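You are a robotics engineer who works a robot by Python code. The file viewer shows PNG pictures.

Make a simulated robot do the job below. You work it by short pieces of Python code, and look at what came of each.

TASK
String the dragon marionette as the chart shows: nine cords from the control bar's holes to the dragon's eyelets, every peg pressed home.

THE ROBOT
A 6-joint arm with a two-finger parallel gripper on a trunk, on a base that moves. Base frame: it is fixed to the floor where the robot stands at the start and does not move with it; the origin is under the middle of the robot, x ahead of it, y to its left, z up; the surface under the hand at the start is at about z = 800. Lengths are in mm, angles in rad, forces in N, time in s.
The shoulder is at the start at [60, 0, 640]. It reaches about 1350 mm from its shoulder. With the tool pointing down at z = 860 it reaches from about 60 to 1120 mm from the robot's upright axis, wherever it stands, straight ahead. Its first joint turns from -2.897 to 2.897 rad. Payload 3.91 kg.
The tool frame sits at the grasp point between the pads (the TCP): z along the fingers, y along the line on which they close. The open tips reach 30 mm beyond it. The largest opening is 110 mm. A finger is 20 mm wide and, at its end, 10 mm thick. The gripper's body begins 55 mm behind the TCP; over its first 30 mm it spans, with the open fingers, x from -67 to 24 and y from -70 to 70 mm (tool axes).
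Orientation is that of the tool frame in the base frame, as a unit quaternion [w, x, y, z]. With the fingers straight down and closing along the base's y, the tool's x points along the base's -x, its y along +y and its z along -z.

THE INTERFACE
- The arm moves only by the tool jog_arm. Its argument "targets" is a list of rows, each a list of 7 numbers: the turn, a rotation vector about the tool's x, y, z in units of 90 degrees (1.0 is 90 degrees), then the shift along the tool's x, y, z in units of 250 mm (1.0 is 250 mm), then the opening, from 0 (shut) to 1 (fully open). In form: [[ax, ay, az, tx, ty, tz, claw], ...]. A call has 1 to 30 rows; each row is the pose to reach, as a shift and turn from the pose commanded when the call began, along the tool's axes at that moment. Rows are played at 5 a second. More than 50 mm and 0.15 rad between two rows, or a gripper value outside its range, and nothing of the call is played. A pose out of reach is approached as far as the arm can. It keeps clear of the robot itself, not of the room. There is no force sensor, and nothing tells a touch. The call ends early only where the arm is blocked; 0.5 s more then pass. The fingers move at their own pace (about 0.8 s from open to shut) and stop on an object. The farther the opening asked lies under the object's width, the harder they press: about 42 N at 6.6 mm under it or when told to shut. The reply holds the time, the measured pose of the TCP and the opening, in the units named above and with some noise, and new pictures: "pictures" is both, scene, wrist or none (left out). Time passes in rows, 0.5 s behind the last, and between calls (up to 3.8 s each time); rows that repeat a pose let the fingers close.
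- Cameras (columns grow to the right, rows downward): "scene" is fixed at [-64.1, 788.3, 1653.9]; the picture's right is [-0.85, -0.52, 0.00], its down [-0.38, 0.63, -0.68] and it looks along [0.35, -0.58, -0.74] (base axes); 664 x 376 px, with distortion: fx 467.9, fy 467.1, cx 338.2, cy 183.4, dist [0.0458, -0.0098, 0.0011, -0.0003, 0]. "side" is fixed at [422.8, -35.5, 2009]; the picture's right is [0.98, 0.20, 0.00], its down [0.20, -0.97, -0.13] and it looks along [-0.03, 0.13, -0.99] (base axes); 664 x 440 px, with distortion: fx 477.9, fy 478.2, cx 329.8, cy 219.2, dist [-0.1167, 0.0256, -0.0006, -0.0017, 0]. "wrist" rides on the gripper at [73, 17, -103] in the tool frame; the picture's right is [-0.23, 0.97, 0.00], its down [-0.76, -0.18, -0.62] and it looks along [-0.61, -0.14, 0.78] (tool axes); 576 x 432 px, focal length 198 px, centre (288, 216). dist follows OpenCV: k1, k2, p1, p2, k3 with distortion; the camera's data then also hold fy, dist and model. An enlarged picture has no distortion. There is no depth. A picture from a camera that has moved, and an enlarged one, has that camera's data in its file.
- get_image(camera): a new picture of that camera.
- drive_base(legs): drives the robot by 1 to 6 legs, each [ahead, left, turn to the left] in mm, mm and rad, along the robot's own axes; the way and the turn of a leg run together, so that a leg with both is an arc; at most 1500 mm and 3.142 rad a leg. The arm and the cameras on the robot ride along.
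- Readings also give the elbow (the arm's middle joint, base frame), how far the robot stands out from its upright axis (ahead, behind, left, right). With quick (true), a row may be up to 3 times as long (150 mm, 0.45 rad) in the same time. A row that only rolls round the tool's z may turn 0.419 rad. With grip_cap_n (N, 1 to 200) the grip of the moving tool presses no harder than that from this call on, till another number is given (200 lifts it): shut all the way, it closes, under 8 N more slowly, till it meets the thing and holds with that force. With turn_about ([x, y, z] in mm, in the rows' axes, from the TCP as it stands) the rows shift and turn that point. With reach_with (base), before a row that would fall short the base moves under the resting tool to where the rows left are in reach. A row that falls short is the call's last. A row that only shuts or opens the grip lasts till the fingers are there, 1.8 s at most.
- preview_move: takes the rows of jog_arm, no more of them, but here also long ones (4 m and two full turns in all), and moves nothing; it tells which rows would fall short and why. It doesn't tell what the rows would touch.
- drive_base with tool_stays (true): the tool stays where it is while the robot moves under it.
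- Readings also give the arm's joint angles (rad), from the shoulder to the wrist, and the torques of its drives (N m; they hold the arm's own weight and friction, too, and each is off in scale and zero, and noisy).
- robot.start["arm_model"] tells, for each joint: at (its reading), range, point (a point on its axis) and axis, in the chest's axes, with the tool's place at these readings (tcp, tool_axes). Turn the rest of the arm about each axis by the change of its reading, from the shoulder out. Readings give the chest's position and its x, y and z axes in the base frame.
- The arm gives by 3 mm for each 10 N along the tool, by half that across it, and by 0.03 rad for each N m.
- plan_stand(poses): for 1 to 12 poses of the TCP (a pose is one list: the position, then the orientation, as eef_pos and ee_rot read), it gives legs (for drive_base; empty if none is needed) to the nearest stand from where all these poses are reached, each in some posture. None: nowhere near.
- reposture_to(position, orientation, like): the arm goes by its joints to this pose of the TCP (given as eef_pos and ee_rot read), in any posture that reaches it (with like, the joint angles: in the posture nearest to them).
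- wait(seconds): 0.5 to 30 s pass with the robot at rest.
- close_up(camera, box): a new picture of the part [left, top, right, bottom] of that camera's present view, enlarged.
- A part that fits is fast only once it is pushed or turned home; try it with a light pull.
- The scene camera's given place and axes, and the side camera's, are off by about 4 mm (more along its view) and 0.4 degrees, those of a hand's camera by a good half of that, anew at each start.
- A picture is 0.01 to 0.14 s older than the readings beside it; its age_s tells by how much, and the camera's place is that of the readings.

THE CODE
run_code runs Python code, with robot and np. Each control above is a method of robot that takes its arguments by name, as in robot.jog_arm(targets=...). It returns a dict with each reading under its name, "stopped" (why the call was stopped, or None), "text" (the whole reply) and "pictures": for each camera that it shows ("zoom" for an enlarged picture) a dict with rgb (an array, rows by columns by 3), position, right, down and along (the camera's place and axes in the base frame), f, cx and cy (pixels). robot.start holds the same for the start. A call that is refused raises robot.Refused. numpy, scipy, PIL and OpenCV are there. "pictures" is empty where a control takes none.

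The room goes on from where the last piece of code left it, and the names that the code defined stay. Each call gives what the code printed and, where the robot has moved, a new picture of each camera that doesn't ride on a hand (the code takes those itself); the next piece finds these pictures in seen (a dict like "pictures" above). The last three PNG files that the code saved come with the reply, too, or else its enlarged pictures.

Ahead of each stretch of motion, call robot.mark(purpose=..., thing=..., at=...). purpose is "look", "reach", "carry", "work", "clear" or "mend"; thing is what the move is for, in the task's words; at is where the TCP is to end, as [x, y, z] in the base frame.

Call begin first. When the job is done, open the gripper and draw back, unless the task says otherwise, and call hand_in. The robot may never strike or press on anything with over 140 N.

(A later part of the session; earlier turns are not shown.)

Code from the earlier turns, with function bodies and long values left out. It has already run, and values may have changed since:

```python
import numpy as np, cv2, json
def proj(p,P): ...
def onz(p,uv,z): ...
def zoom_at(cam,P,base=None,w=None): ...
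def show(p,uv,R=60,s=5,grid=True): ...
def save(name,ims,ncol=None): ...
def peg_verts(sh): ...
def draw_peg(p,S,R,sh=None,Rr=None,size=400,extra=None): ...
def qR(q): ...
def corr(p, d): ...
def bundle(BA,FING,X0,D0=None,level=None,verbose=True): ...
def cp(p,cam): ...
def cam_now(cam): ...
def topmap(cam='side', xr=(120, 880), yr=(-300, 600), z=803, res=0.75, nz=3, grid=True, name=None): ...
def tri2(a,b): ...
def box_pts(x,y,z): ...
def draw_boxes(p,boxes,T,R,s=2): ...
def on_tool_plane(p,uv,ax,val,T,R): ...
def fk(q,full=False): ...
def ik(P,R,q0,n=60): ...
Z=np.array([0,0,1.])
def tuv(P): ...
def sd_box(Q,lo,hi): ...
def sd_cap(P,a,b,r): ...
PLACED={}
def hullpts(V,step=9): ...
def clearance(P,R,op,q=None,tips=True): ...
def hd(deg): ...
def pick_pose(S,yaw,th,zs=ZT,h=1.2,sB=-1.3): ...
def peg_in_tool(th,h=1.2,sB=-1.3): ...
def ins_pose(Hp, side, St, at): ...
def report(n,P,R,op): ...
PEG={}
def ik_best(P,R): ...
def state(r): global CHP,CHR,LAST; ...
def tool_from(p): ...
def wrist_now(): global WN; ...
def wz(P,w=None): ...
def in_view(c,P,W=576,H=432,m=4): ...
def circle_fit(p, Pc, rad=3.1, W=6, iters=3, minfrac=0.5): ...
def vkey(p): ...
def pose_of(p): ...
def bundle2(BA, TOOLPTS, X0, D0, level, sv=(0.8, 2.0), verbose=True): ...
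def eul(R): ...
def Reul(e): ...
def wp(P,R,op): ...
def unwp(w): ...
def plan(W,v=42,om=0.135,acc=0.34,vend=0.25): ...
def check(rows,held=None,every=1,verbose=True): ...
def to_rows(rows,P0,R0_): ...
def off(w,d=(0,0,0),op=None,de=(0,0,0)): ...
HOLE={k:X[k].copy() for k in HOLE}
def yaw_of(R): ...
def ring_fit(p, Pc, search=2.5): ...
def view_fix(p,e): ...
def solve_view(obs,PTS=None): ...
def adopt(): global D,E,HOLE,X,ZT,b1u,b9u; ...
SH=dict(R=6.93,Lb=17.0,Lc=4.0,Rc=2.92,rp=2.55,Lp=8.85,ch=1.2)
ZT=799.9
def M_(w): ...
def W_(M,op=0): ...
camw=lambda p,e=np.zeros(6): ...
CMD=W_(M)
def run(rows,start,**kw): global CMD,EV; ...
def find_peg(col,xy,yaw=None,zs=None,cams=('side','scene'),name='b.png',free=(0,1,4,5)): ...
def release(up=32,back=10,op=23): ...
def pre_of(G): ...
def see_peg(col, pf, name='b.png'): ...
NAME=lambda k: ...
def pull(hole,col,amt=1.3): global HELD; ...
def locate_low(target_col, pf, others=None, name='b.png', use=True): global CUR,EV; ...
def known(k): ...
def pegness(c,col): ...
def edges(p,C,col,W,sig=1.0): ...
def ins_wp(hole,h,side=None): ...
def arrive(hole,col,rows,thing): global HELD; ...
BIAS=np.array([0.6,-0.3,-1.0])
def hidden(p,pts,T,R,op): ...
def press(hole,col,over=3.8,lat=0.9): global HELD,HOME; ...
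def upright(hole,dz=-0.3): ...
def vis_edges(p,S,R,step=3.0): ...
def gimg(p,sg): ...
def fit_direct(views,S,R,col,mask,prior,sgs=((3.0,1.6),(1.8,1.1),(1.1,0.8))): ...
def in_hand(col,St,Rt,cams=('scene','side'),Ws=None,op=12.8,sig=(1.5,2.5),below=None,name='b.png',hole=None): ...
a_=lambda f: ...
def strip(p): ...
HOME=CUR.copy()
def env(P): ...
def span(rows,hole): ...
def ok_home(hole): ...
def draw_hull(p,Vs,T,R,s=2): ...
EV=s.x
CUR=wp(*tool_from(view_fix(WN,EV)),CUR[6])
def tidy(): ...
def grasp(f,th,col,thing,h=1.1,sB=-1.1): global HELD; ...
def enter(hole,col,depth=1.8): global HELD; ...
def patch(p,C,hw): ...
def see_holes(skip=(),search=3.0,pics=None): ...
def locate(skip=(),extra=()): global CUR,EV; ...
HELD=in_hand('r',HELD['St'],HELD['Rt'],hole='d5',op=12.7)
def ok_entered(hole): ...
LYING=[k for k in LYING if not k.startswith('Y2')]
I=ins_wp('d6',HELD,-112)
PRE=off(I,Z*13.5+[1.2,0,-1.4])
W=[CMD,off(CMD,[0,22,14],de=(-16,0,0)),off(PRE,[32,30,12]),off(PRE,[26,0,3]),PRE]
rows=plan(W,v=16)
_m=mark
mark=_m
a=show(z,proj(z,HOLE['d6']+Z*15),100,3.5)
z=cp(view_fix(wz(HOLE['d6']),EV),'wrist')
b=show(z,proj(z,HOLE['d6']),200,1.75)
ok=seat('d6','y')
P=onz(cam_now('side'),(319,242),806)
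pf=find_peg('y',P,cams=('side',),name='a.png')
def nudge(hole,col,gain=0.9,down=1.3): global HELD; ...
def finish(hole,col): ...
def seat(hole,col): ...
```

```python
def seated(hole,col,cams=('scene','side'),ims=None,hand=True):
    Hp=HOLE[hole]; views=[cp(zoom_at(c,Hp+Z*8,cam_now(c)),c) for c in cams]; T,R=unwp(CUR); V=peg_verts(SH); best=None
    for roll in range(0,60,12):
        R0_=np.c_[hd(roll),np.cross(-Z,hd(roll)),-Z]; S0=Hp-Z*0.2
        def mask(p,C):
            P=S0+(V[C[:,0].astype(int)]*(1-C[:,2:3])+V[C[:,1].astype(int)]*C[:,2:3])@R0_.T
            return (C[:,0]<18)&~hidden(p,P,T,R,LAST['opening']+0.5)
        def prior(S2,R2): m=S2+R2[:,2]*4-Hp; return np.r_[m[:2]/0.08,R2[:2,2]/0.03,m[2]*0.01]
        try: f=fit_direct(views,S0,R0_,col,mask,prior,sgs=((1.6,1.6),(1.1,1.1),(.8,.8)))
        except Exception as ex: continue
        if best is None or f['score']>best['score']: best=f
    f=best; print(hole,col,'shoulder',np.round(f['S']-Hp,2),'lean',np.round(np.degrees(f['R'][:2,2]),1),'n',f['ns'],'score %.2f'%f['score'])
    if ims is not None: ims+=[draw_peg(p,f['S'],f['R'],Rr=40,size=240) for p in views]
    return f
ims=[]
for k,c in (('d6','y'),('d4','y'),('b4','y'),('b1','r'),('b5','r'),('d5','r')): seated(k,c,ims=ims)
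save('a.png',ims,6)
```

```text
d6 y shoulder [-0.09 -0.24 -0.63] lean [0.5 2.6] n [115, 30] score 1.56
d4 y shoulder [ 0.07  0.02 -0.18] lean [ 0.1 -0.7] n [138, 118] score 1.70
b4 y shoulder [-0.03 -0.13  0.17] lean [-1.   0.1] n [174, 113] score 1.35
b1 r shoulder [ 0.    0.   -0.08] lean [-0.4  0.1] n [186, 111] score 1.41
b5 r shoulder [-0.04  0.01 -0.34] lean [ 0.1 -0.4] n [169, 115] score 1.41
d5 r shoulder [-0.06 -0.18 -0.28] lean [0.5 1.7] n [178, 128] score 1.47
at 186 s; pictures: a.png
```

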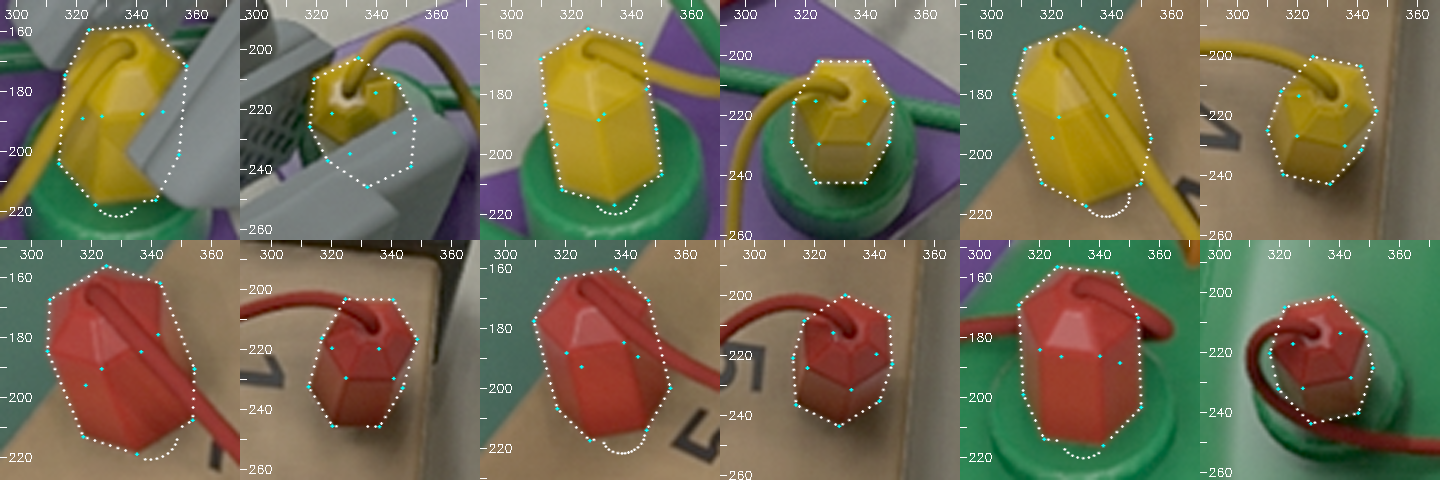

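```python
PLACED['d6']='y'
G=wp(*pick_pose(pf['S'],yaw_of(pf['R']),42,ZT,h=1.2),28); PRE=pre_of(G)
w0,w1=release(back=8)
W=[w0,off(w1,Z*35),np.r_[310,190,950,-82,0,0,28],off(PRE,Z*70-hd(G[3])*12,de=(0,4,0)),PRE]
rows=np.vstack([w0,plan(W)]); lim,wst=check(rows)
if lim>0.03:
    mark('reach','second peg of the yellow cord for number 6',PRE); r=run(rows,CMD); f=locate_low('y',pf)
```

```text
rows 18 lim 0.05 dq 0.16 q6 0.78 end q [-0.36 -0.32  2.39 -0.84  1.05  1.75] [(3.0, 'tip', 'dragon', 0), (12.2, 'finger', 'pegs', 0), (26.0, 'cam', 'spikes', 17), (26.8, 'block', 'board', 0)]
t 189.9 open 27.5 cam pose - aim [ 1.32 -0.25  0.03  0.49  0.1  -0.37] reading - cam [-0.6  0.5  0.7]
used ['t'] e0 [-0.8  0.4  0.5] e [-0.8  0.5  0.3  0.5 -1.5 -1.3] res [ 0.  -0.1]
seen - map [-0.8   1.39  0.76] yaw -55.0 n 127 rms 0.15 pose - cmd [ 0.5  0.2  0.3  0.3  0.1 -0.3  0. ]
at 190 s; pictures: scene, side, b.png
```

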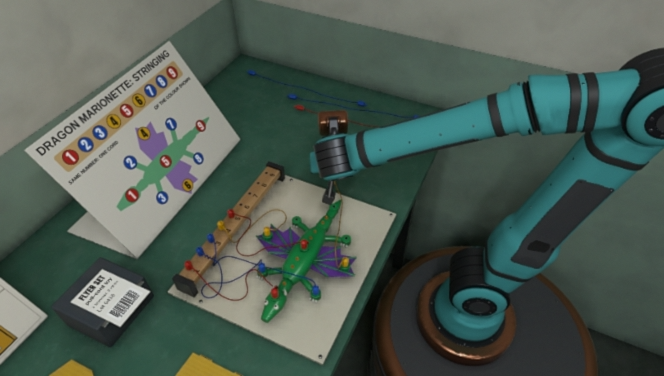

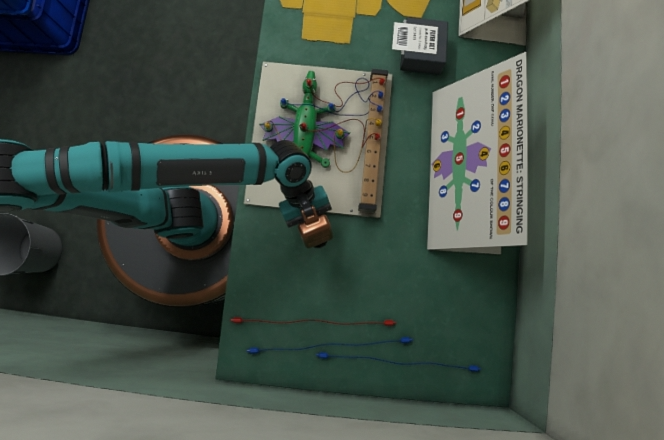

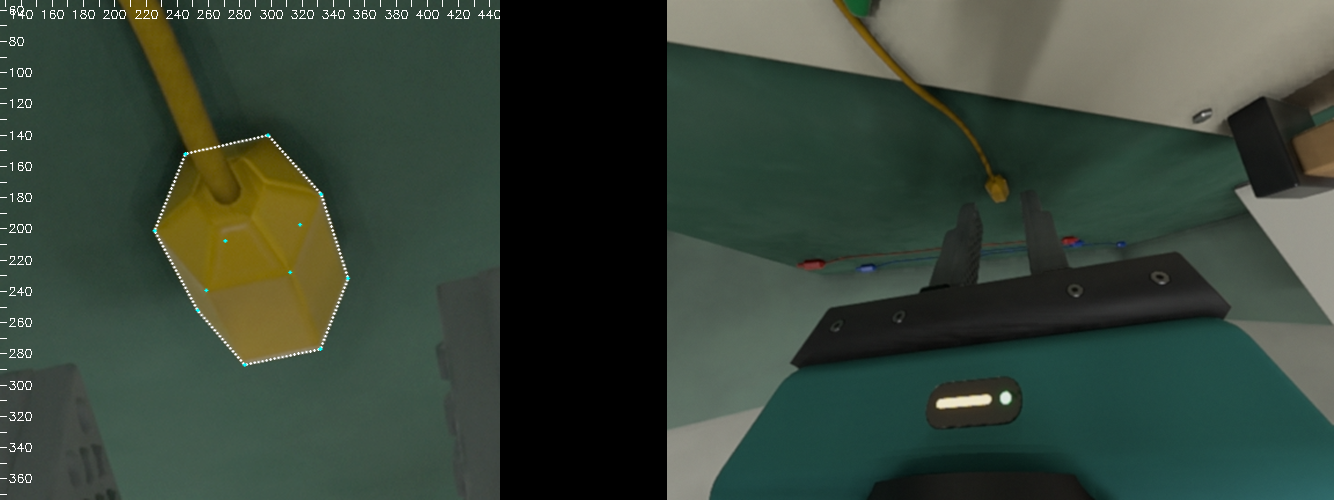

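```python
ok=grasp(pf,42,'y','second peg of the yellow cord for number 6')
I=ins_wp('b6',HELD,-42); PRE=off(I,Z*14+BIAS); report('ins',*unwp(I),22)
W=[CMD,off(CMD,Z*105+[-6,12,0],de=(1,5,0)),np.r_[355,200,1085,-50,-8,0,0],np.r_[420,305,1075,-45,26,0,0],np.r_[470,307,965,-42,I[4]-3,0,0],off(PRE,Z*42),PRE]
rows=plan(W,v=38); lim,wst=check(rows); sp_=span(rows,'d6'); print(sp_)
if ok and lim>0.05 and min(v[0] for v in wst.values())>8 and sp_[3:].max()<328: arrive('b6','y',rows,'yellow cord to bar hole 6')
```

```text
t 192.0 open 12.4 cam pose - aim [-0.18  0.65  0.76  0.07 -0.03  0.25] reading - cam [ 0.4 -0.8  0.7]
in hand [-4.85  0.23 37.44] along 28.54 tilt 48.3 ay 0.011 n [197] scores [np.float64(1.27), np.float64(1.27)] spread 0.06
planned [-5.14 -0.   37.04] finger corner to shoulder 1.1 tip past the axis 4.3
ins [-0.18  0.19  1.84  0.63  1.69  0.79] lim 0.32 [(0.6, 'tip', 'bar'), (15.2, 'finger', 'bar'), (28.9, 'block', 'table'), (46.7, 'body', 'bar')]
rows 21 lim 0.18 dq 0.12 q6 1.03 end q [-0.18  0.18  1.82  0.64  1.71  0.81] [(12.7, 'tip', 'table', 0), (24.1, 'cam', 'spikes', 0), (28.2, 'finger', 'bar', 20), (39.0, 'block', 'bar', 20)]
[304. 297. 289. 282. 277. 274. 274. 278. 286. 294. 300. 305. 308. 308. 305. 300. 296. 291. 285. 282. 282.]
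t 197.0 open 12.4 cam pose - aim [-1.75 -0.42 -0.57  0.05  0.06 -0.06] reading - cam [ 0.1 -0.9 -0.1]
marks d7 d8 d9 n2 n3 e [ 1.   0.   0.1 -0.9 -1.  -2.6] sd [0.11 0.26 0.2 ] res 0.42
pose - cmd [-0.72 -0.37 -0.51 -0.1  -0.02 -0.06  0.  ]
in hand [-5.02 -0.04 37.58] along 28.57 tilt 48.7 ay 0.002 n [202, 183, 75] scores [np.float64(1.48), np.float64(1.48)] spread 0.00
shoulder-hole [-0.07 -0.64 12.27] tip-hole [-0.01 -0.68  3.42] lean deg [ 0.4 -0.3]
[-0.23, -33.94, 0.22, -18.2, 0.82, 0.83, -0.07]
at 197 s; pictures: scene, side, b.png, a.png
```

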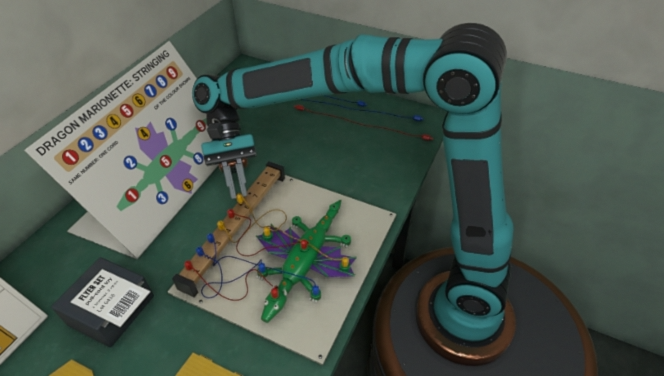

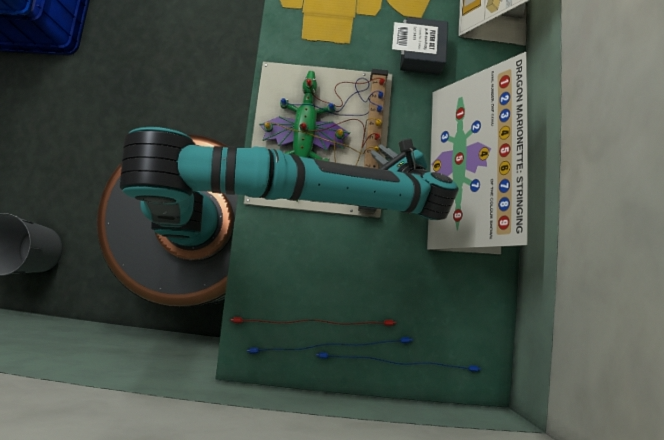

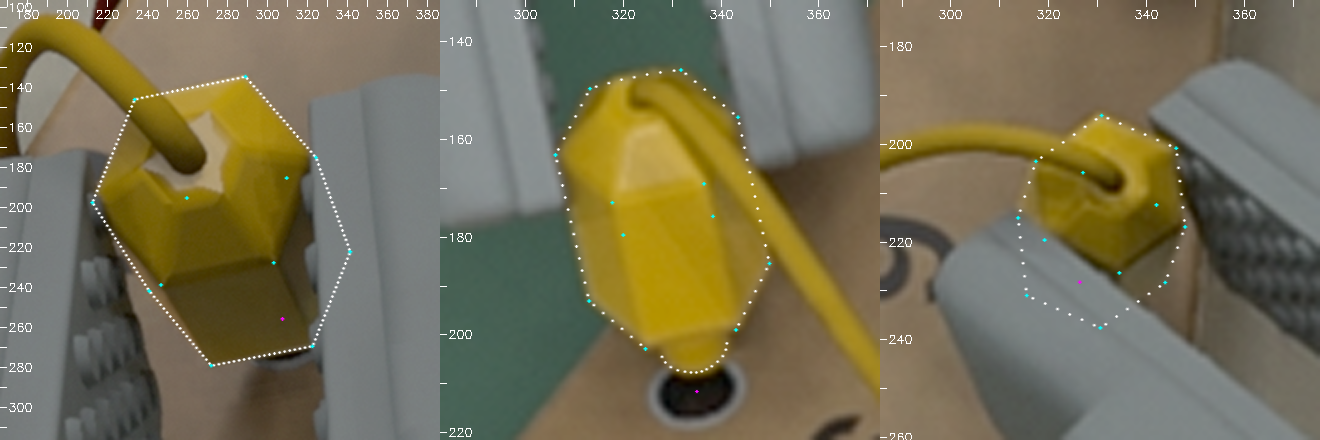

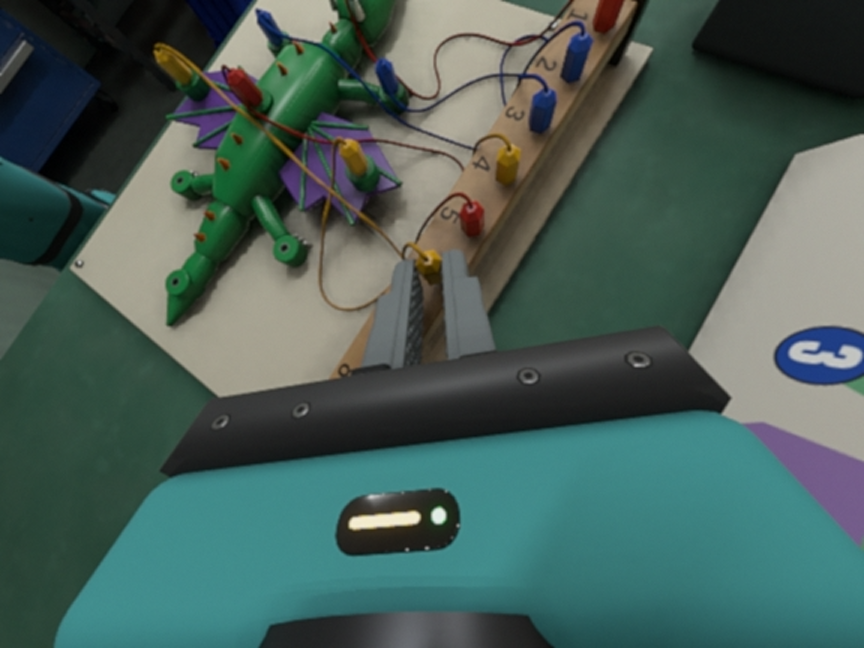

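```python
ok=seat('b6','y'); print(ok)
_=topmap('side',xr=(130,900),yr=(-330,400),z=806,res=0.75,name='a.png')
```

```text
--enter
t 197.7 open 12.4 cam pose - aim [-1.68  1.08 -0.62  0.01  0.19 -0.13] reading - cam [ 0.9 -0.4  1.6]
marks d7 d8 d9 n2 n3 e [ 1.2 -0.8  0.7 -1.  -0.8 -0.5] sd [0.1  0.25 0.19] res 0.42
pose - cmd [-0.42  0.26  0.05 -0.04  0.12 -0.15  0.  ] expected [-0.62  0.12  0.46]
in hand [-5.   -0.03 37.31] along 28.24 tilt 49.0 ay 0.003 n [201, 169, 75] scores [np.float64(1.43), np.float64(1.43), np.float64(1.43)] spread 0.03
shoulder-hole [0.33 0.02 6.83] tip-hole [ 0.36  0.01 -2.02] lean deg [ 0.2 -0.1]
[-0.8, -32.05, -0.53, -17.33, 1.01, 0.28, -0.1]
entered True
--press
shift [-0.26 -0.03  0.  ]
t 198.7 open 12.4 cam pose - aim [-1.77  0.04  4.33  0.05  0.39  0.04] reading - cam [-0.1  0.6  0.2]
marks d7 d8 d9 n3 e [ 1.5  0.3  0.1 -0.4 -0.4  0.6] sd [0.11 0.27 0.2 ] res 0.30
pose - cmd [-0.29  0.29  4.44  0.08  0.36  0.04  0.  ]
in hand [-4.96 -0.14 37.14] along 27.97 tilt 49.3 ay -0.004 n [200, 164, 83] scores [np.float64(1.42), np.float64(1.42), np.float64(1.42)] spread 0.01
shoulder-hole [ 0.2  -0.11 -0.13] tip-hole [ 0.21 -0.15 -8.98] lean deg [ 0.1 -0.3]
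[-0.29, -24.98, 0.15, -12.32, -0.9, -0.88, 0.0]
home True
--pull
t 199.4 open 12.4 cam pose - aim [ 0.12  0.84 -1.1   0.1   0.39 -0.03] reading - cam [-2.  -0.1 -0.1]
marks d7 d8 d9 n3 e [-0.4 -0.4 -0.2 -1.5  0.2 -0.8] sd [0.11 0.28 0.2 ] res 0.28
pose - cmd [-0.32  0.41 -1.33 -0.03  0.34 -0.14  0.  ] rise [-0.03  0.13 -0.03]
in hand [-4.99 -0.13 37.06] along 27.82 tilt 49.6 ay -0.001 n [202, 164, 83] scores [np.float64(1.42), np.float64(1.42), np.float64(1.42)] spread 0.02
shoulder-hole [ 0.23 -0.05 -0.12] tip-hole [ 0.27 -0.12 -8.97] lean deg [ 0.3 -0.5]
[0.77, -33.68, -0.07, -18.52, 0.77, 0.24, 0.0]
home True
True
at 199 s; pictures: scene, side, b.png, a.png
```

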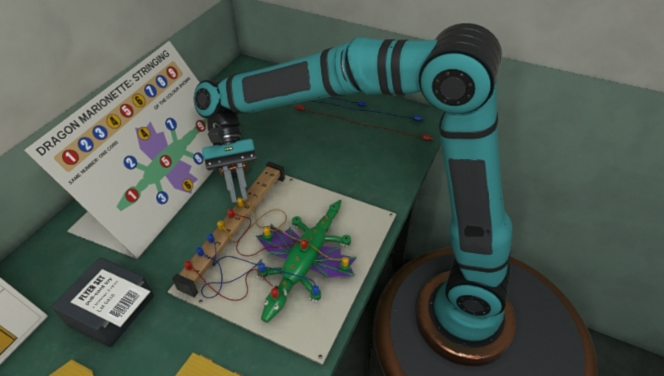

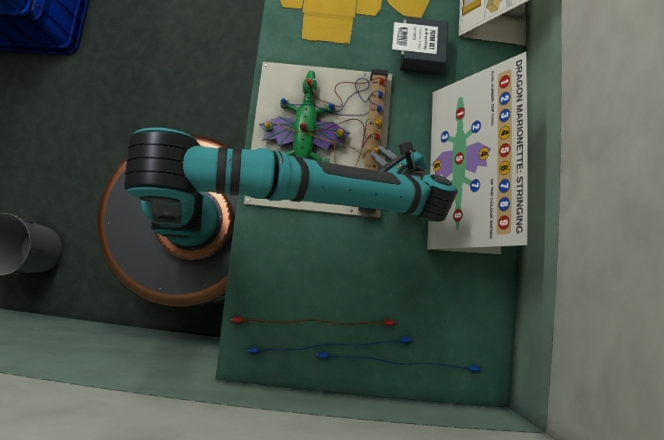

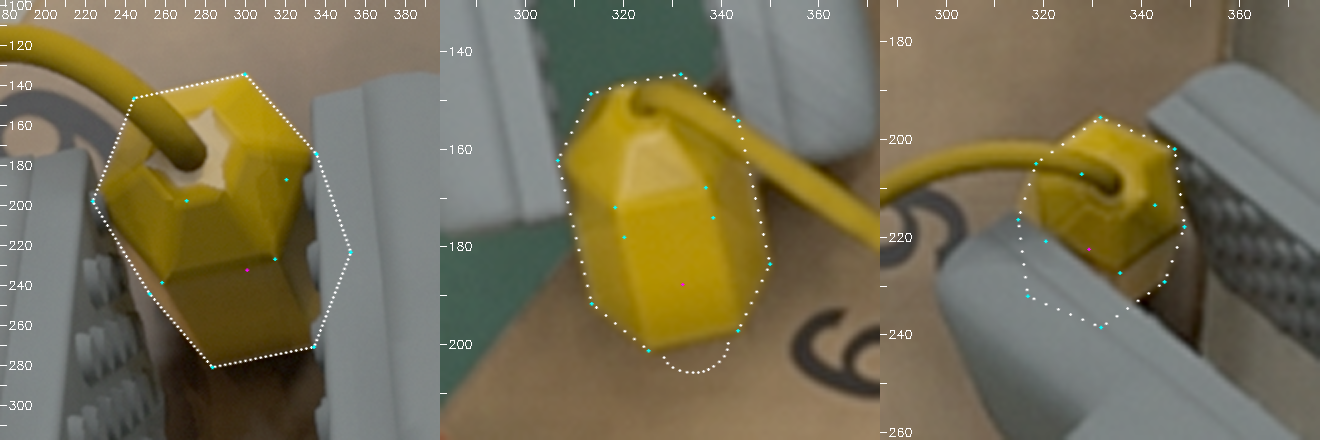

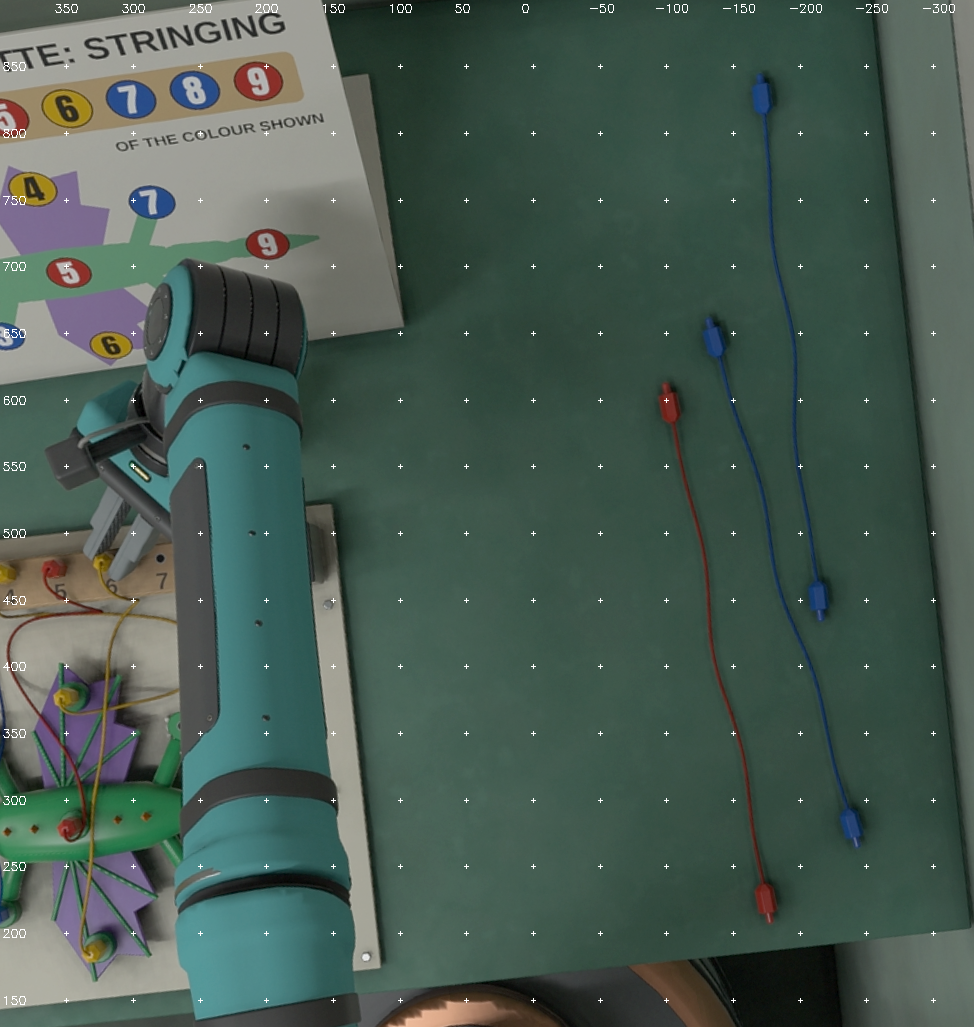

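```python
pf=find_peg('r',PEG['R2b'][0]-hd(11)*9,yaw=11,cams=('side',),name=None); print(PEG['R2b'])
St,at=peg_in_tool(49)
for sd_ in (-50,-62): report('   d9 %d'%sd_,*ins_pose(HOLE['d9'],sd_,St,at),23)
G=wp(*pick_pose(pf['S'],yaw_of(pf['R']),49,ZT,h=1.2),27); PRE=pre_of(G); report('pick',*unwp(G),27)
w0,w1=release(back=4,op=22)
W=[w0,off(w1,Z*35),np.r_[535,110,950,-16,5,0,27],off(PRE,Z*75-hd(G[3])*12+[0,20,0],de=(0,10,0)),PRE]
rows=np.vstack([w0,plan(W)]); lim,wst=check(rows)
if lim>0.05:
    mark('reach','peg of the red cord for number 9',PRE); r=run(rows,CMD); f=locate_low('r',pf)
```

```text
peg [ 604.8 -100.6  805.9] yaw 11.1 pitch -0.0 n [58] rms 0.32
(array([ 604.702, -100.603,  805.988]), np.float64(11.01684431253469))
   d9 -50 [ 0.01 -0.16  2.23  0.52  1.58  0.73] lim 0.33 [(1.8, 'tip', 'dragon'), (19.8, 'finger', 'dragon'), (20.7, 'block', 'table'), (68.2, 'hinge', 'table')]
   d9 -62 [ 0.05 -0.21  2.27  0.6   1.51  0.86] lim 0.29 [(3.0, 'tip', 'dragon'), (19.8, 'finger', 'dragon'), (20.7, 'block', 'table'), (68.2, 'hinge', 'table')]
pick [ 0.41 -0.02  2.19  1.15  0.49 -1.53] lim 0.38 [(1.2, 'tip', 'table'), (15.6, 'finger', 'table'), (24.1, 'cam', 'table'), (46.4, 'body', 'table')]
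rows 19 lim 0.23 dq 0.36 q6 0.51 end q [ 0.42 -0.04  2.18  1.1   0.51 -1.47] [(1.5, 'tip', 'bar', 0), (15.6, 'finger', 'pegs', 0), (29.0, 'block', 'table', 0), (40.1, 'cam', 'table', 18)]
t 204.7 open 26.4 cam pose - aim [-2.04  2.45 -0.63 -0.37  0.15  0.15] reading - cam [0.1 0.  1.5]
used ['t'] e0 [ 0.5 -0.7  1. ] e [ 0.3 -0.5  0.4 -0.2 -0.6  1.5] res [ 0.1 -0.2]
seen - map [-0.68  0.04  0.23] yaw 11.2 n 111 rms 0.51 pose - cmd [-1.7  2.  -0.2 -0.3  0.1  0.1  0. ]
at 205 s; pictures: scene, side, b.png
```

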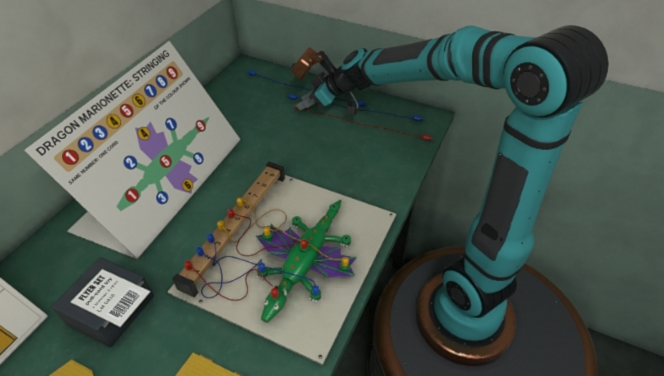

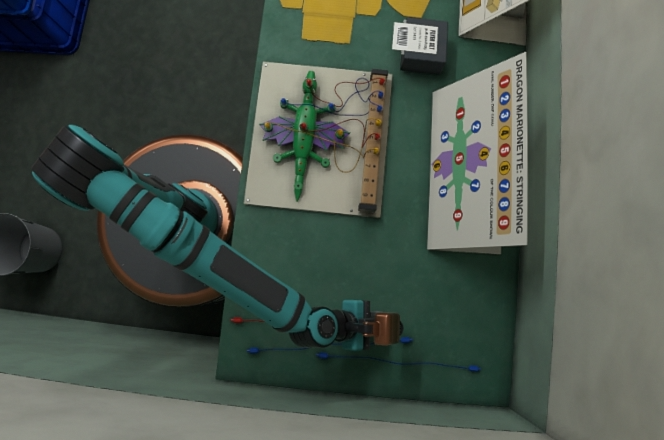

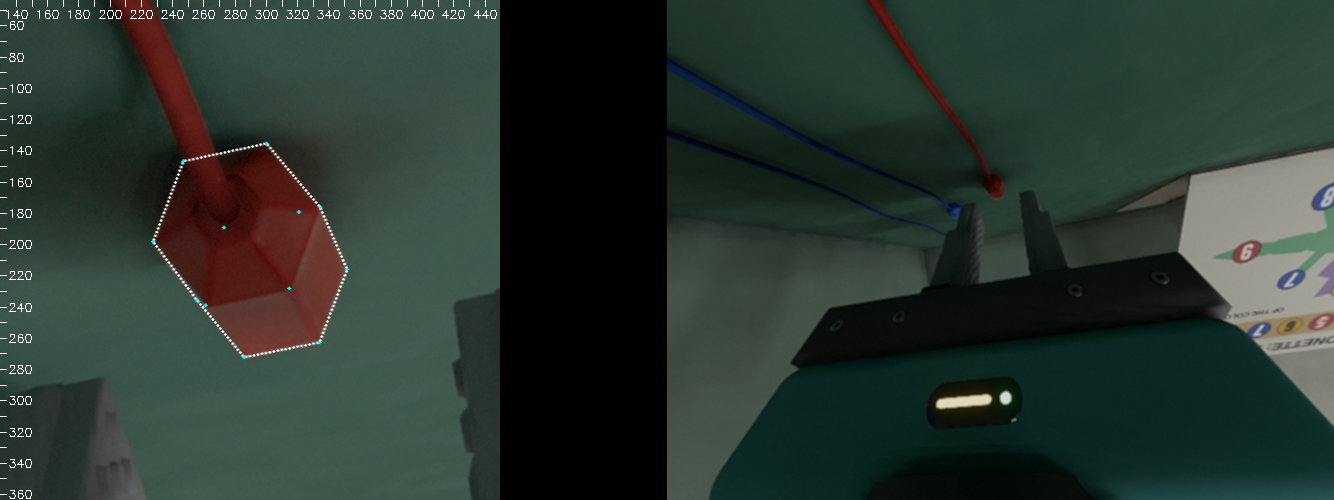

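```python
ok=grasp(pf,49,'r','peg of the red cord for number 9'); LYING=[k for k in LYING if not k.startswith('R2')]
I=ins_wp('d9',HELD,-50); PRE=off(I,Z*14.5+BIAS); report('ins',*unwp(I),23)
W=[CMD,off(CMD,Z*70-hd(CMD[3])*40,de=(0,7,0)),np.r_[430,10,940,-18,-2,0,0],np.r_[315,165,915,-46,36,0,0],off(PRE,Z*38),PRE]
rows=plan(W,v=34); lim,wst=check(rows)
if ok and lim>0.05 and min(v[0] for v in wst.values())>8: arrive('d9','r',rows,'red cord to eyelet 9')
```

```text
t 206.6 open 12.4 cam pose - aim [-0.79  1.6   0.74 -0.39  0.06  0.28] reading - cam [ 0.6 -1.5 -0.7]
in hand [-3.1  -0.13 36.98] along 29.87 tilt 41.2 ay 0.005 n [196] scores [np.float64(1.23), np.float64(1.23)] spread 0.04
planned [-3.03 -0.   37.52] finger corner to shoulder 0.7 tip past the axis 5.3
ins [ 0.01 -0.16  2.24  0.52  1.58  0.73] lim 0.33 [(1.2, 'tip', 'dragon'), (19.2, 'finger', 'dragon'), (19.7, 'block', 'table'), (67.1, 'hinge', 'table')]
rows 19 lim 0.30 dq 0.29 q6 0.50 end q [ 0.01 -0.17  2.22  0.52  1.61  0.74] [(10.6, 'tip', 'table', 0), (25.3, 'finger', 'table', 0), (32.2, 'block', 'board', 18), (36.1, 'cam', 'table', 0)]
t 211.4 open 12.4 cam pose - aim [-1.   -0.79  0.55 -0.12 -0.05 -0.28] reading - cam [ 0.8 -1.3  2.8]
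marks b9 d7 d8 n8 e [ 0.3 -1.2  0.9  0.1 -0.8 -0.8] sd [0.19 0.13 0.18] res 1.07
pose - cmd [-0.69 -1.94  1.39 -0.13 -0.07 -0.23  0.  ]
in hand [-2.68  0.05 36.36] along 29.17 tilt 41.1 ay 0.009 n [201, 161, 101] scores [np.float64(1.53), np.float64(1.53)] spread 0.01
shoulder-hole [ 0.08 -2.22 15.64] tip-hole [ 0.11 -2.18  6.79] lean deg [0.2 0.3]
[1.2, -11.66, -0.88, -17.85, 0.58, 0.76, -0.06]
at 212 s; pictures: scene, side, b.png, a.png
```

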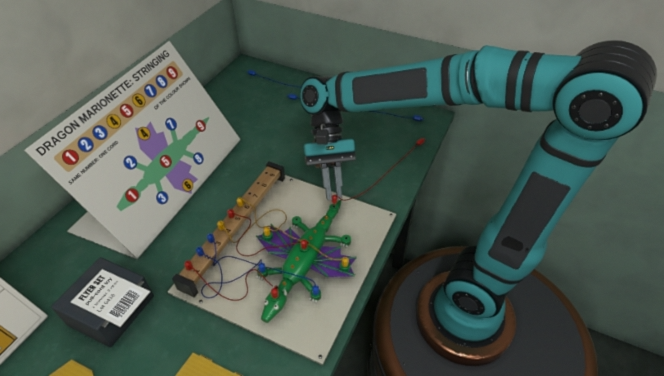

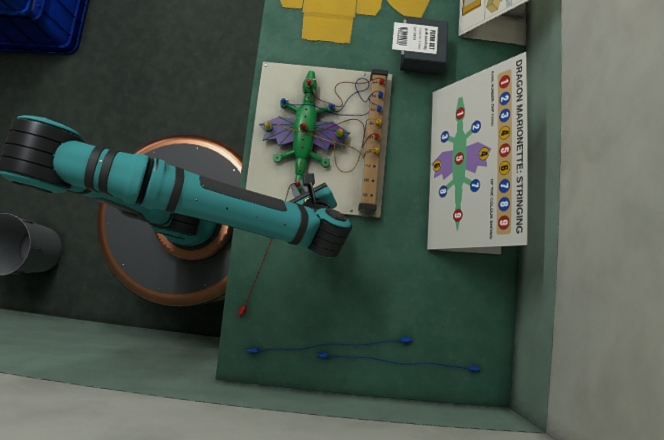

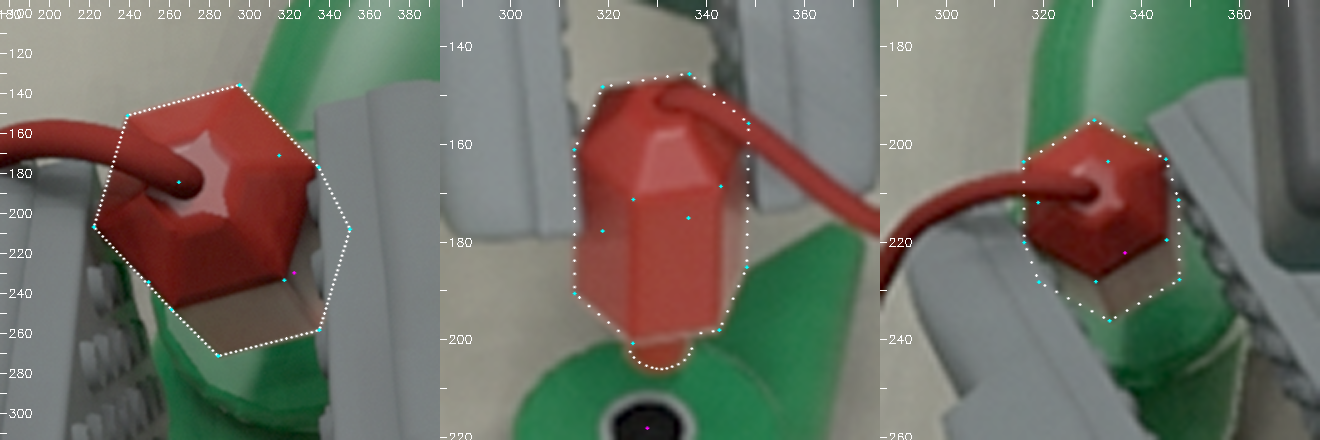

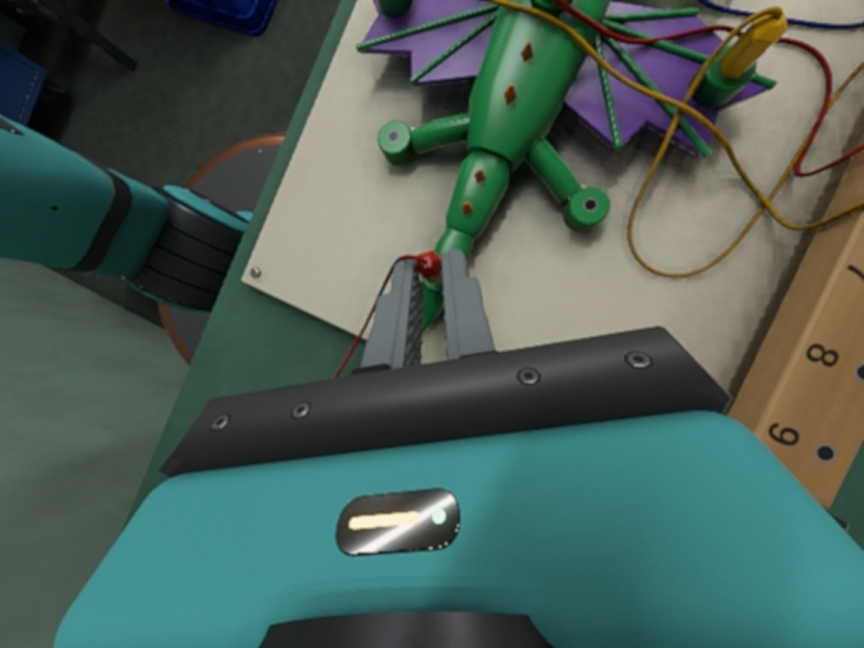

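```python
import inspect
ok=seat('d9','r'); print(ok)
```

```text
--enter
t 212.4 open 12.4 cam pose - aim [-0.34 -0.68  0.73 -0.02  0.27 -0.49] reading - cam [-1.5  0.8  1.6]
marks b9 d7 d8 n9 e [-0.4 -0.1  0.4  2.1 -1.3 -1.9] sd [0.16 0.12 0.16] res 0.53
pose - cmd [-0.63 -0.73  1.15 -0.02  0.31 -0.31  0.  ] expected [-0.61 -0.5   1.22]
in hand [-2.64 -0.03 36.23] along 29.01 tilt 41.2 ay 0.004 n [200, 149, 101] scores [np.float64(1.59), np.float64(1.59), np.float64(1.59)] spread 0.01
shoulder-hole [-0.08 -0.33  7.09] tip-hole [-0.1  -0.29 -1.76] lean deg [-0.1  0.2]
[2.34, -11.09, 0.01, -17.03, 0.14, -0.14, -0.13]
entered True
--press
shift [0.06 0.34 0.  ]
t 213.4 open 12.4 cam pose - aim [-1.03 -0.65  4.81 -0.02  0.54 -0.59] reading - cam [ 0.9 -0.6 -0. ]
marks d7 d8 n9 e [ 0.5 -0.3  0.6  1.4 -0.4 -1.1] sd [0.16 0.1  0.15] res 0.23
pose - cmd [-0.51 -0.93  5.43 -0.02  0.59 -0.5   0.  ]
in hand [-2.59 -0.05 36.09] along 28.84 tilt 41.3 ay 0.003 n [200, 150, 100] scores [np.float64(1.62), np.float64(1.62), np.float64(1.62)] spread 0.01
shoulder-hole [ 0.11 -0.23 -0.18] tip-hole [ 0.05 -0.2  -9.03] lean deg [-0.4  0.2]
[1.83, -6.43, -0.45, -14.29, -0.56, -2.06, -0.14]
home True
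--pull
t 213.9 open 12.4 cam pose - aim [-0.9  -0.98 -0.36 -0.28  0.18 -0.97] reading - cam [ 0.7 -0.3 -1.5]
marks d7 d8 n9 e [ 0.4  0.  -0.8  2.  -1.5 -0.9] sd [0.17 0.11 0.16] res 0.64
pose - cmd [-0.48 -0.87 -1.19 -0.21  0.21 -0.79  0.  ] rise [0.03 0.06 0.11]
in hand [-2.63 -0.05 36.17] along 28.93 tilt 41.3 ay 0.004 n [202, 147, 100] scores [np.float64(1.62), np.float64(1.62), np.float64(1.62)] spread 0.03
shoulder-hole [ 0.12 -0.18 -0.15] tip-hole [ 0.09 -0.2  -9.  ] lean deg [-0.2 -0.1]
[-0.03, -12.52, -0.33, -19.58, 1.49, 0.03, 0.0]
home True
True
at 214 s; pictures: scene, side, b.png
```

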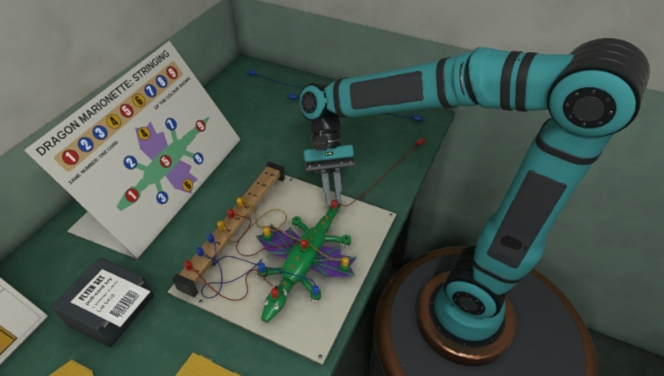

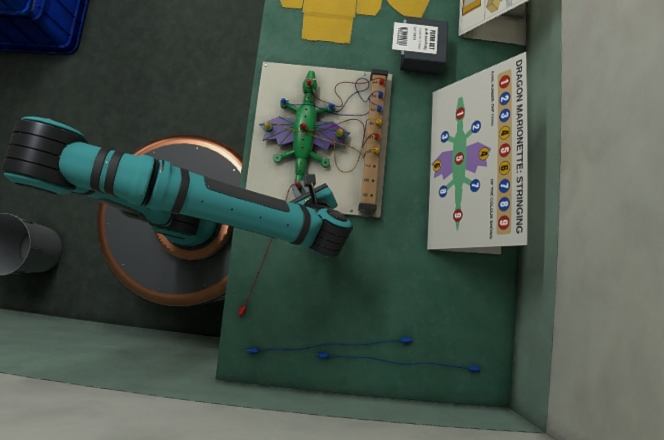

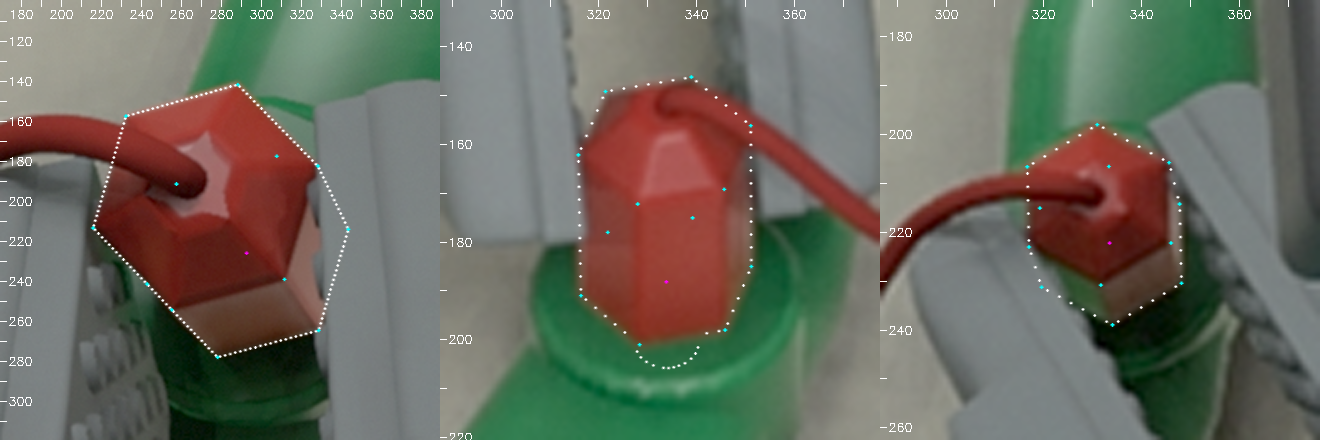

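```python
pf=find_peg('r',onz(cam_now('side'),(242,312),806),cams=('side','scene'))
print(pf['S'],yaw_of(pf['R']))
print(LYING if len(str(LYING))<500 else len(LYING))
```

```text
peg [ 229.9 -156.9  805.9] yaw -106.1 pitch 0.0 n [59, 51] rms 0.31
[ 229.863 -156.868  805.9  ] -106.08349694200831
['B3a', 'B3b', 'B4a', 'B4b']
at 214 s; pictures: b.png
```

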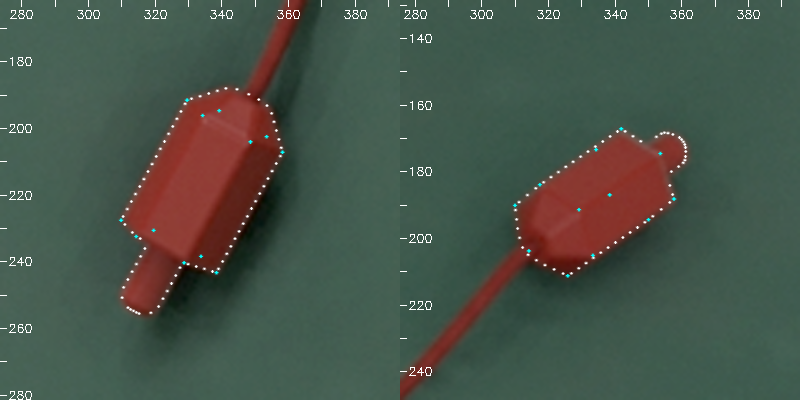

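```python
th=47
G=wp(*pick_pose(pf['S'],yaw_of(pf['R']),th,ZT,h=1.2),27); PRE=pre_of(G); print(np.round(G,1),np.round(CMD,1))
report('pick',*unwp(G),27)
St,at=peg_in_tool(th)
for side in (-42,-55,-70,-84,-100):
    report('b9 %d'%side,*ins_pose(HOLE['b9'],side,St,at),22)
w0,w1=release(back=9,op=22)
W=[w0,off(w1,Z*35),np.r_[280,20,950,(CMD[3]+G[3])/2,5,0,27],off(PRE,Z*70-hd(G[3])*12,de=(0,8,0)),PRE]
rows=np.vstack([w0,plan(W)]); lim,wst=check(rows); print(np.round(rows,0))
```

```text
[ 231.1 -152.6  805.  -106.1  -47.     0.    27. ] [302.5 187.1 829.4 -50.1  41.1   0.1   0. ]
pick [ 0.16 -0.35  2.47 -0.86  1.29  2.06] lim 0.10 [(1.2, 'tip', 'table'), (16.2, 'finger', 'table'), (29.1, 'cam', 'table'), (48.9, 'body', 'table')]
b9 -42 [-0.03  0.16  1.85  0.49  1.71  0.68] lim 0.30 [(-1.1, 'tip', 'bar'), (14.3, 'finger', 'bar'), (39.1, 'block', 'table'), (65.6, 'body', 'bar')]
b9 -55 [0.01 0.12 1.9  0.59 1.61 0.82] lim 0.40 [(0.6, 'tip', 'bar'), (14.3, 'finger', 'bar'), (39.1, 'block', 'table'), (64.6, 'body', 'bar')]
b9 -70 [0.05 0.06 1.97 0.68 1.48 0.98] lim 0.53 [(0.6, 'tip', 'bar'), (14.3, 'finger', 'bar'), (39.1, 'block', 'table'), (65.0, 'body', 'bar')]
b9 -84 [ 0.06 -0.    2.04  0.76  1.34  1.13] lim 0.52 [(0.6, 'tip', 'bar'), (14.3, 'finger', 'bar'), (39.1, 'block', 'table'), (66.4, 'body', 'bar')]
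b9 -100 [ 0.07 -0.08  2.12  0.83  1.16  1.31] lim 0.45 [(0.6, 'tip', 'bar'), (14.3, 'finger', 'bar'), (39.1, 'block', 'table'), (62.7, 'body', 'bar')]
rows 18 lim 0.12 dq 0.13 q6 1.32 end q [ 0.14 -0.36  2.44 -0.84  1.32  2.04] [(1.0, 'tip', 'dragon', 0), (12.6, 'finger', 'pegs', 0), (20.0, 'block', 'table', 0), (45.1, 'cam', 'table', 17)]
[[ 303.  187.  829.  -50.   41.    0.   22.]
 [ 304.  185.  843.  -50.   41.    0.   22.]
 [ 304.  175.  869.  -52.   39.    0.   22.]
 [ 302.  149.  898.  -56.   34.    0.   23.]
 [ 298.  121.  915.  -60.   28.    0.   24.]
 [ 293.   94.  925.  -65.   22.    0.   25.]
 [ 288.   68.  932.  -70.   16.    0.   25.]
 [ 283.   43.  935.  -74.    9.    0.   26.]
 [ 277.   18.  936.  -79.    3.    0.   26.]
 [ 272.   -7.  934.  -83.   -3.    0.   27.]
 [ 266.  -30.  929.  -87.   -9.    0.   27.]
 [ 259.  -53.  922.  -91.  -16.    0.   27.]
 [ 253.  -76.  913.  -95.  -22.    0.   27.]
 [ 247.  -98.  899.  -99.  -29.    0.   27.]
 [ 241. -119.  880. -103.  -36.    0.   27.]
 [ 236. -137.  853. -105.  -42.    0.   27.]
 [ 233. -145.  831. -106.  -46.    0.   27.]
 [ 233. -147.  821. -106.  -47.    0.   27.]]
at 214 s; pictures: none, as the robot has not moved
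```

```python
mark('reach','free red peg of cord 9',PRE); r=run(rows,CMD); print(r['stopped']); f=locate_low('r',pf)
```

```text
t 218.7 open 27.0 cam pose - aim [-1.02 -2.18  1.02  0.29 -0.07 -0.29] reading - cam [ 0.5  0.1 -1.1]
None
used ['t', 'B3a'] e0 [ 0.3  0.8 -0.4] e [ 0.9  0.6  0.  -0.5 -1.5  0. ] res [0.1 0.  0.3 0.2]
seen - map [0.7  1.71 0.7 ] yaw -106.0 n 121 rms 0.17 pose - cmd [-0.1 -1.6  1.1  0.2 -0.1 -0.2  0. ]
at 219 s; pictures: scene, side, b.png
```

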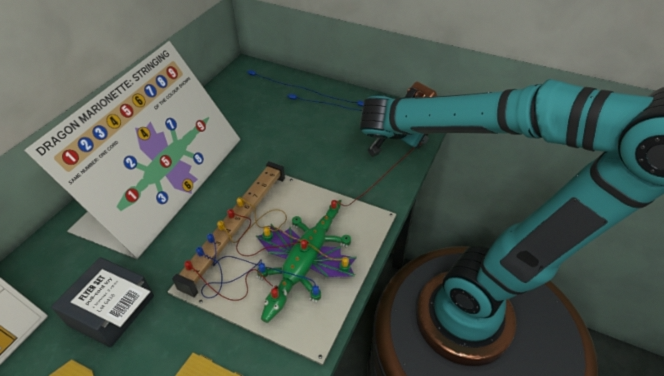

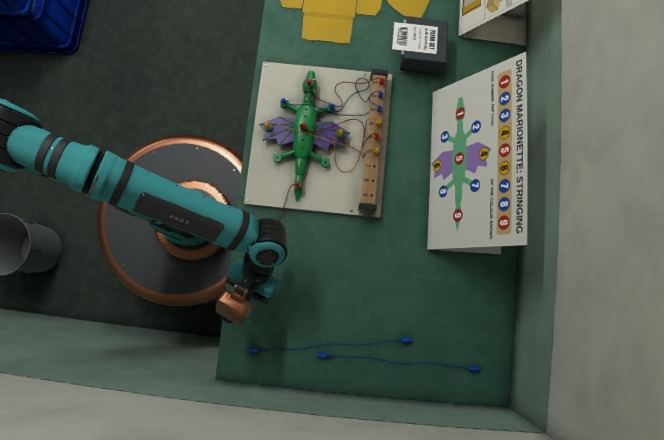

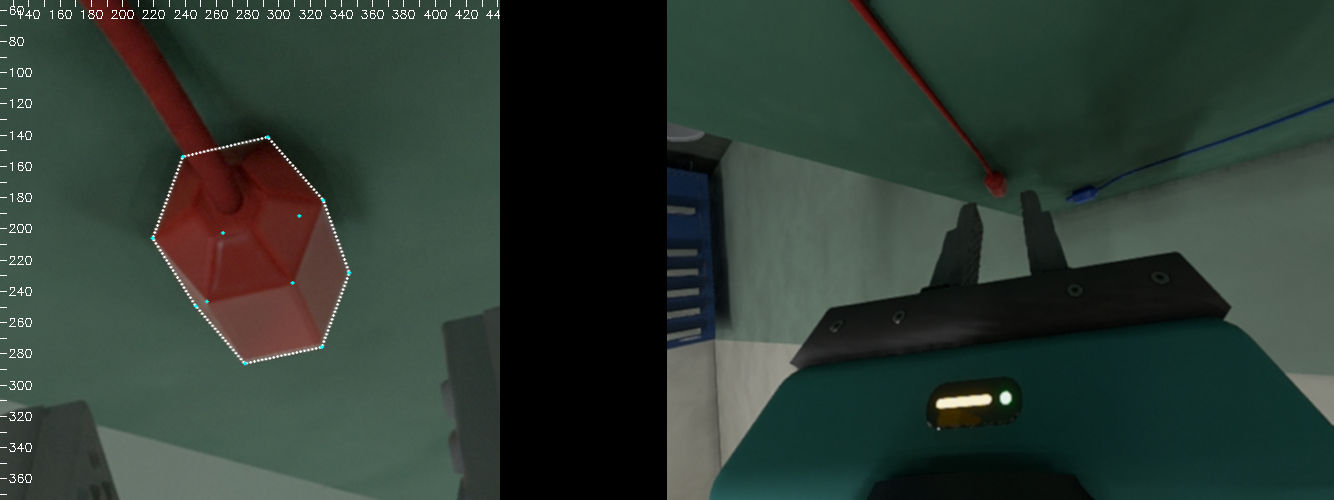

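```python
ok=grasp(pf,th,'r','free red peg of cord 9'); print(ok)
I=ins_wp('b9',HELD,-76); PRE=off(I,Z*14.5+BIAS)
W=[CMD,off(CMD,Z*70-hd(CMD[3])*40,de=(0,7,0)),np.r_[360,-50,945,-95,-10,0,0],np.r_[470,70,940,-82,25,0,0],off(PRE,Z*45),PRE]
rows=plan(W,v=34); check(rows); print(span(rows,'d9')); print(np.round(rows[::2]))
```

```text
t 220.3 open 12.2 cam pose - aim [-1.18 -1.06  2.2   0.39 -0.1  -0.45] reading - cam [ 1.9  0.4 -0.5]
in hand [-2.92  0.   38.1 ] along 30.06 tilt 42.5 ay 0.001 n [196] scores [np.float64(1.32), np.float64(1.32)] spread 0.30
planned [-3.64 -0.   37.44] finger corner to shoulder 1.2 tip past the axis 4.1
True
rows 19 lim 0.12 dq 0.12 q6 1.30 end q [0.06 0.03 1.98 0.71 1.44 1.06] [(9.5, 'tip', 'table', 0), (24.8, 'finger', 'table', 0), (39.8, 'cam', 'table', 0), (53.4, 'block', 'table', 18)]
[324. 312. 295. 279. 267. 258. 251. 244. 237. 230. 225. 221. 216. 211. 205. 200. 195. 191. 189.]
[[ 233. -147.  813. -106.  -46.    0.    0.]
 [ 249. -121.  857. -105.  -40.    0.    0.]
 [ 286.  -90.  899. -102.  -29.    0.    0.]
 [ 336.  -60.  927.  -97.  -16.    0.    0.]
 [ 384.  -22.  941.  -92.   -2.    0.    0.]
 [ 427.   24.  942.  -87.   12.    0.    0.]
 [ 462.   78.  936.  -82.   24.    0.    0.]
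 [ 480.  138.  924.  -79.   35.    0.    0.]
 [ 487.  189.  891.  -76.   42.    0.    0.]
 [ 488.  195.  866.  -76.   43.    0.    0.]]
at 220 s; pictures: scene, side, b.png
```

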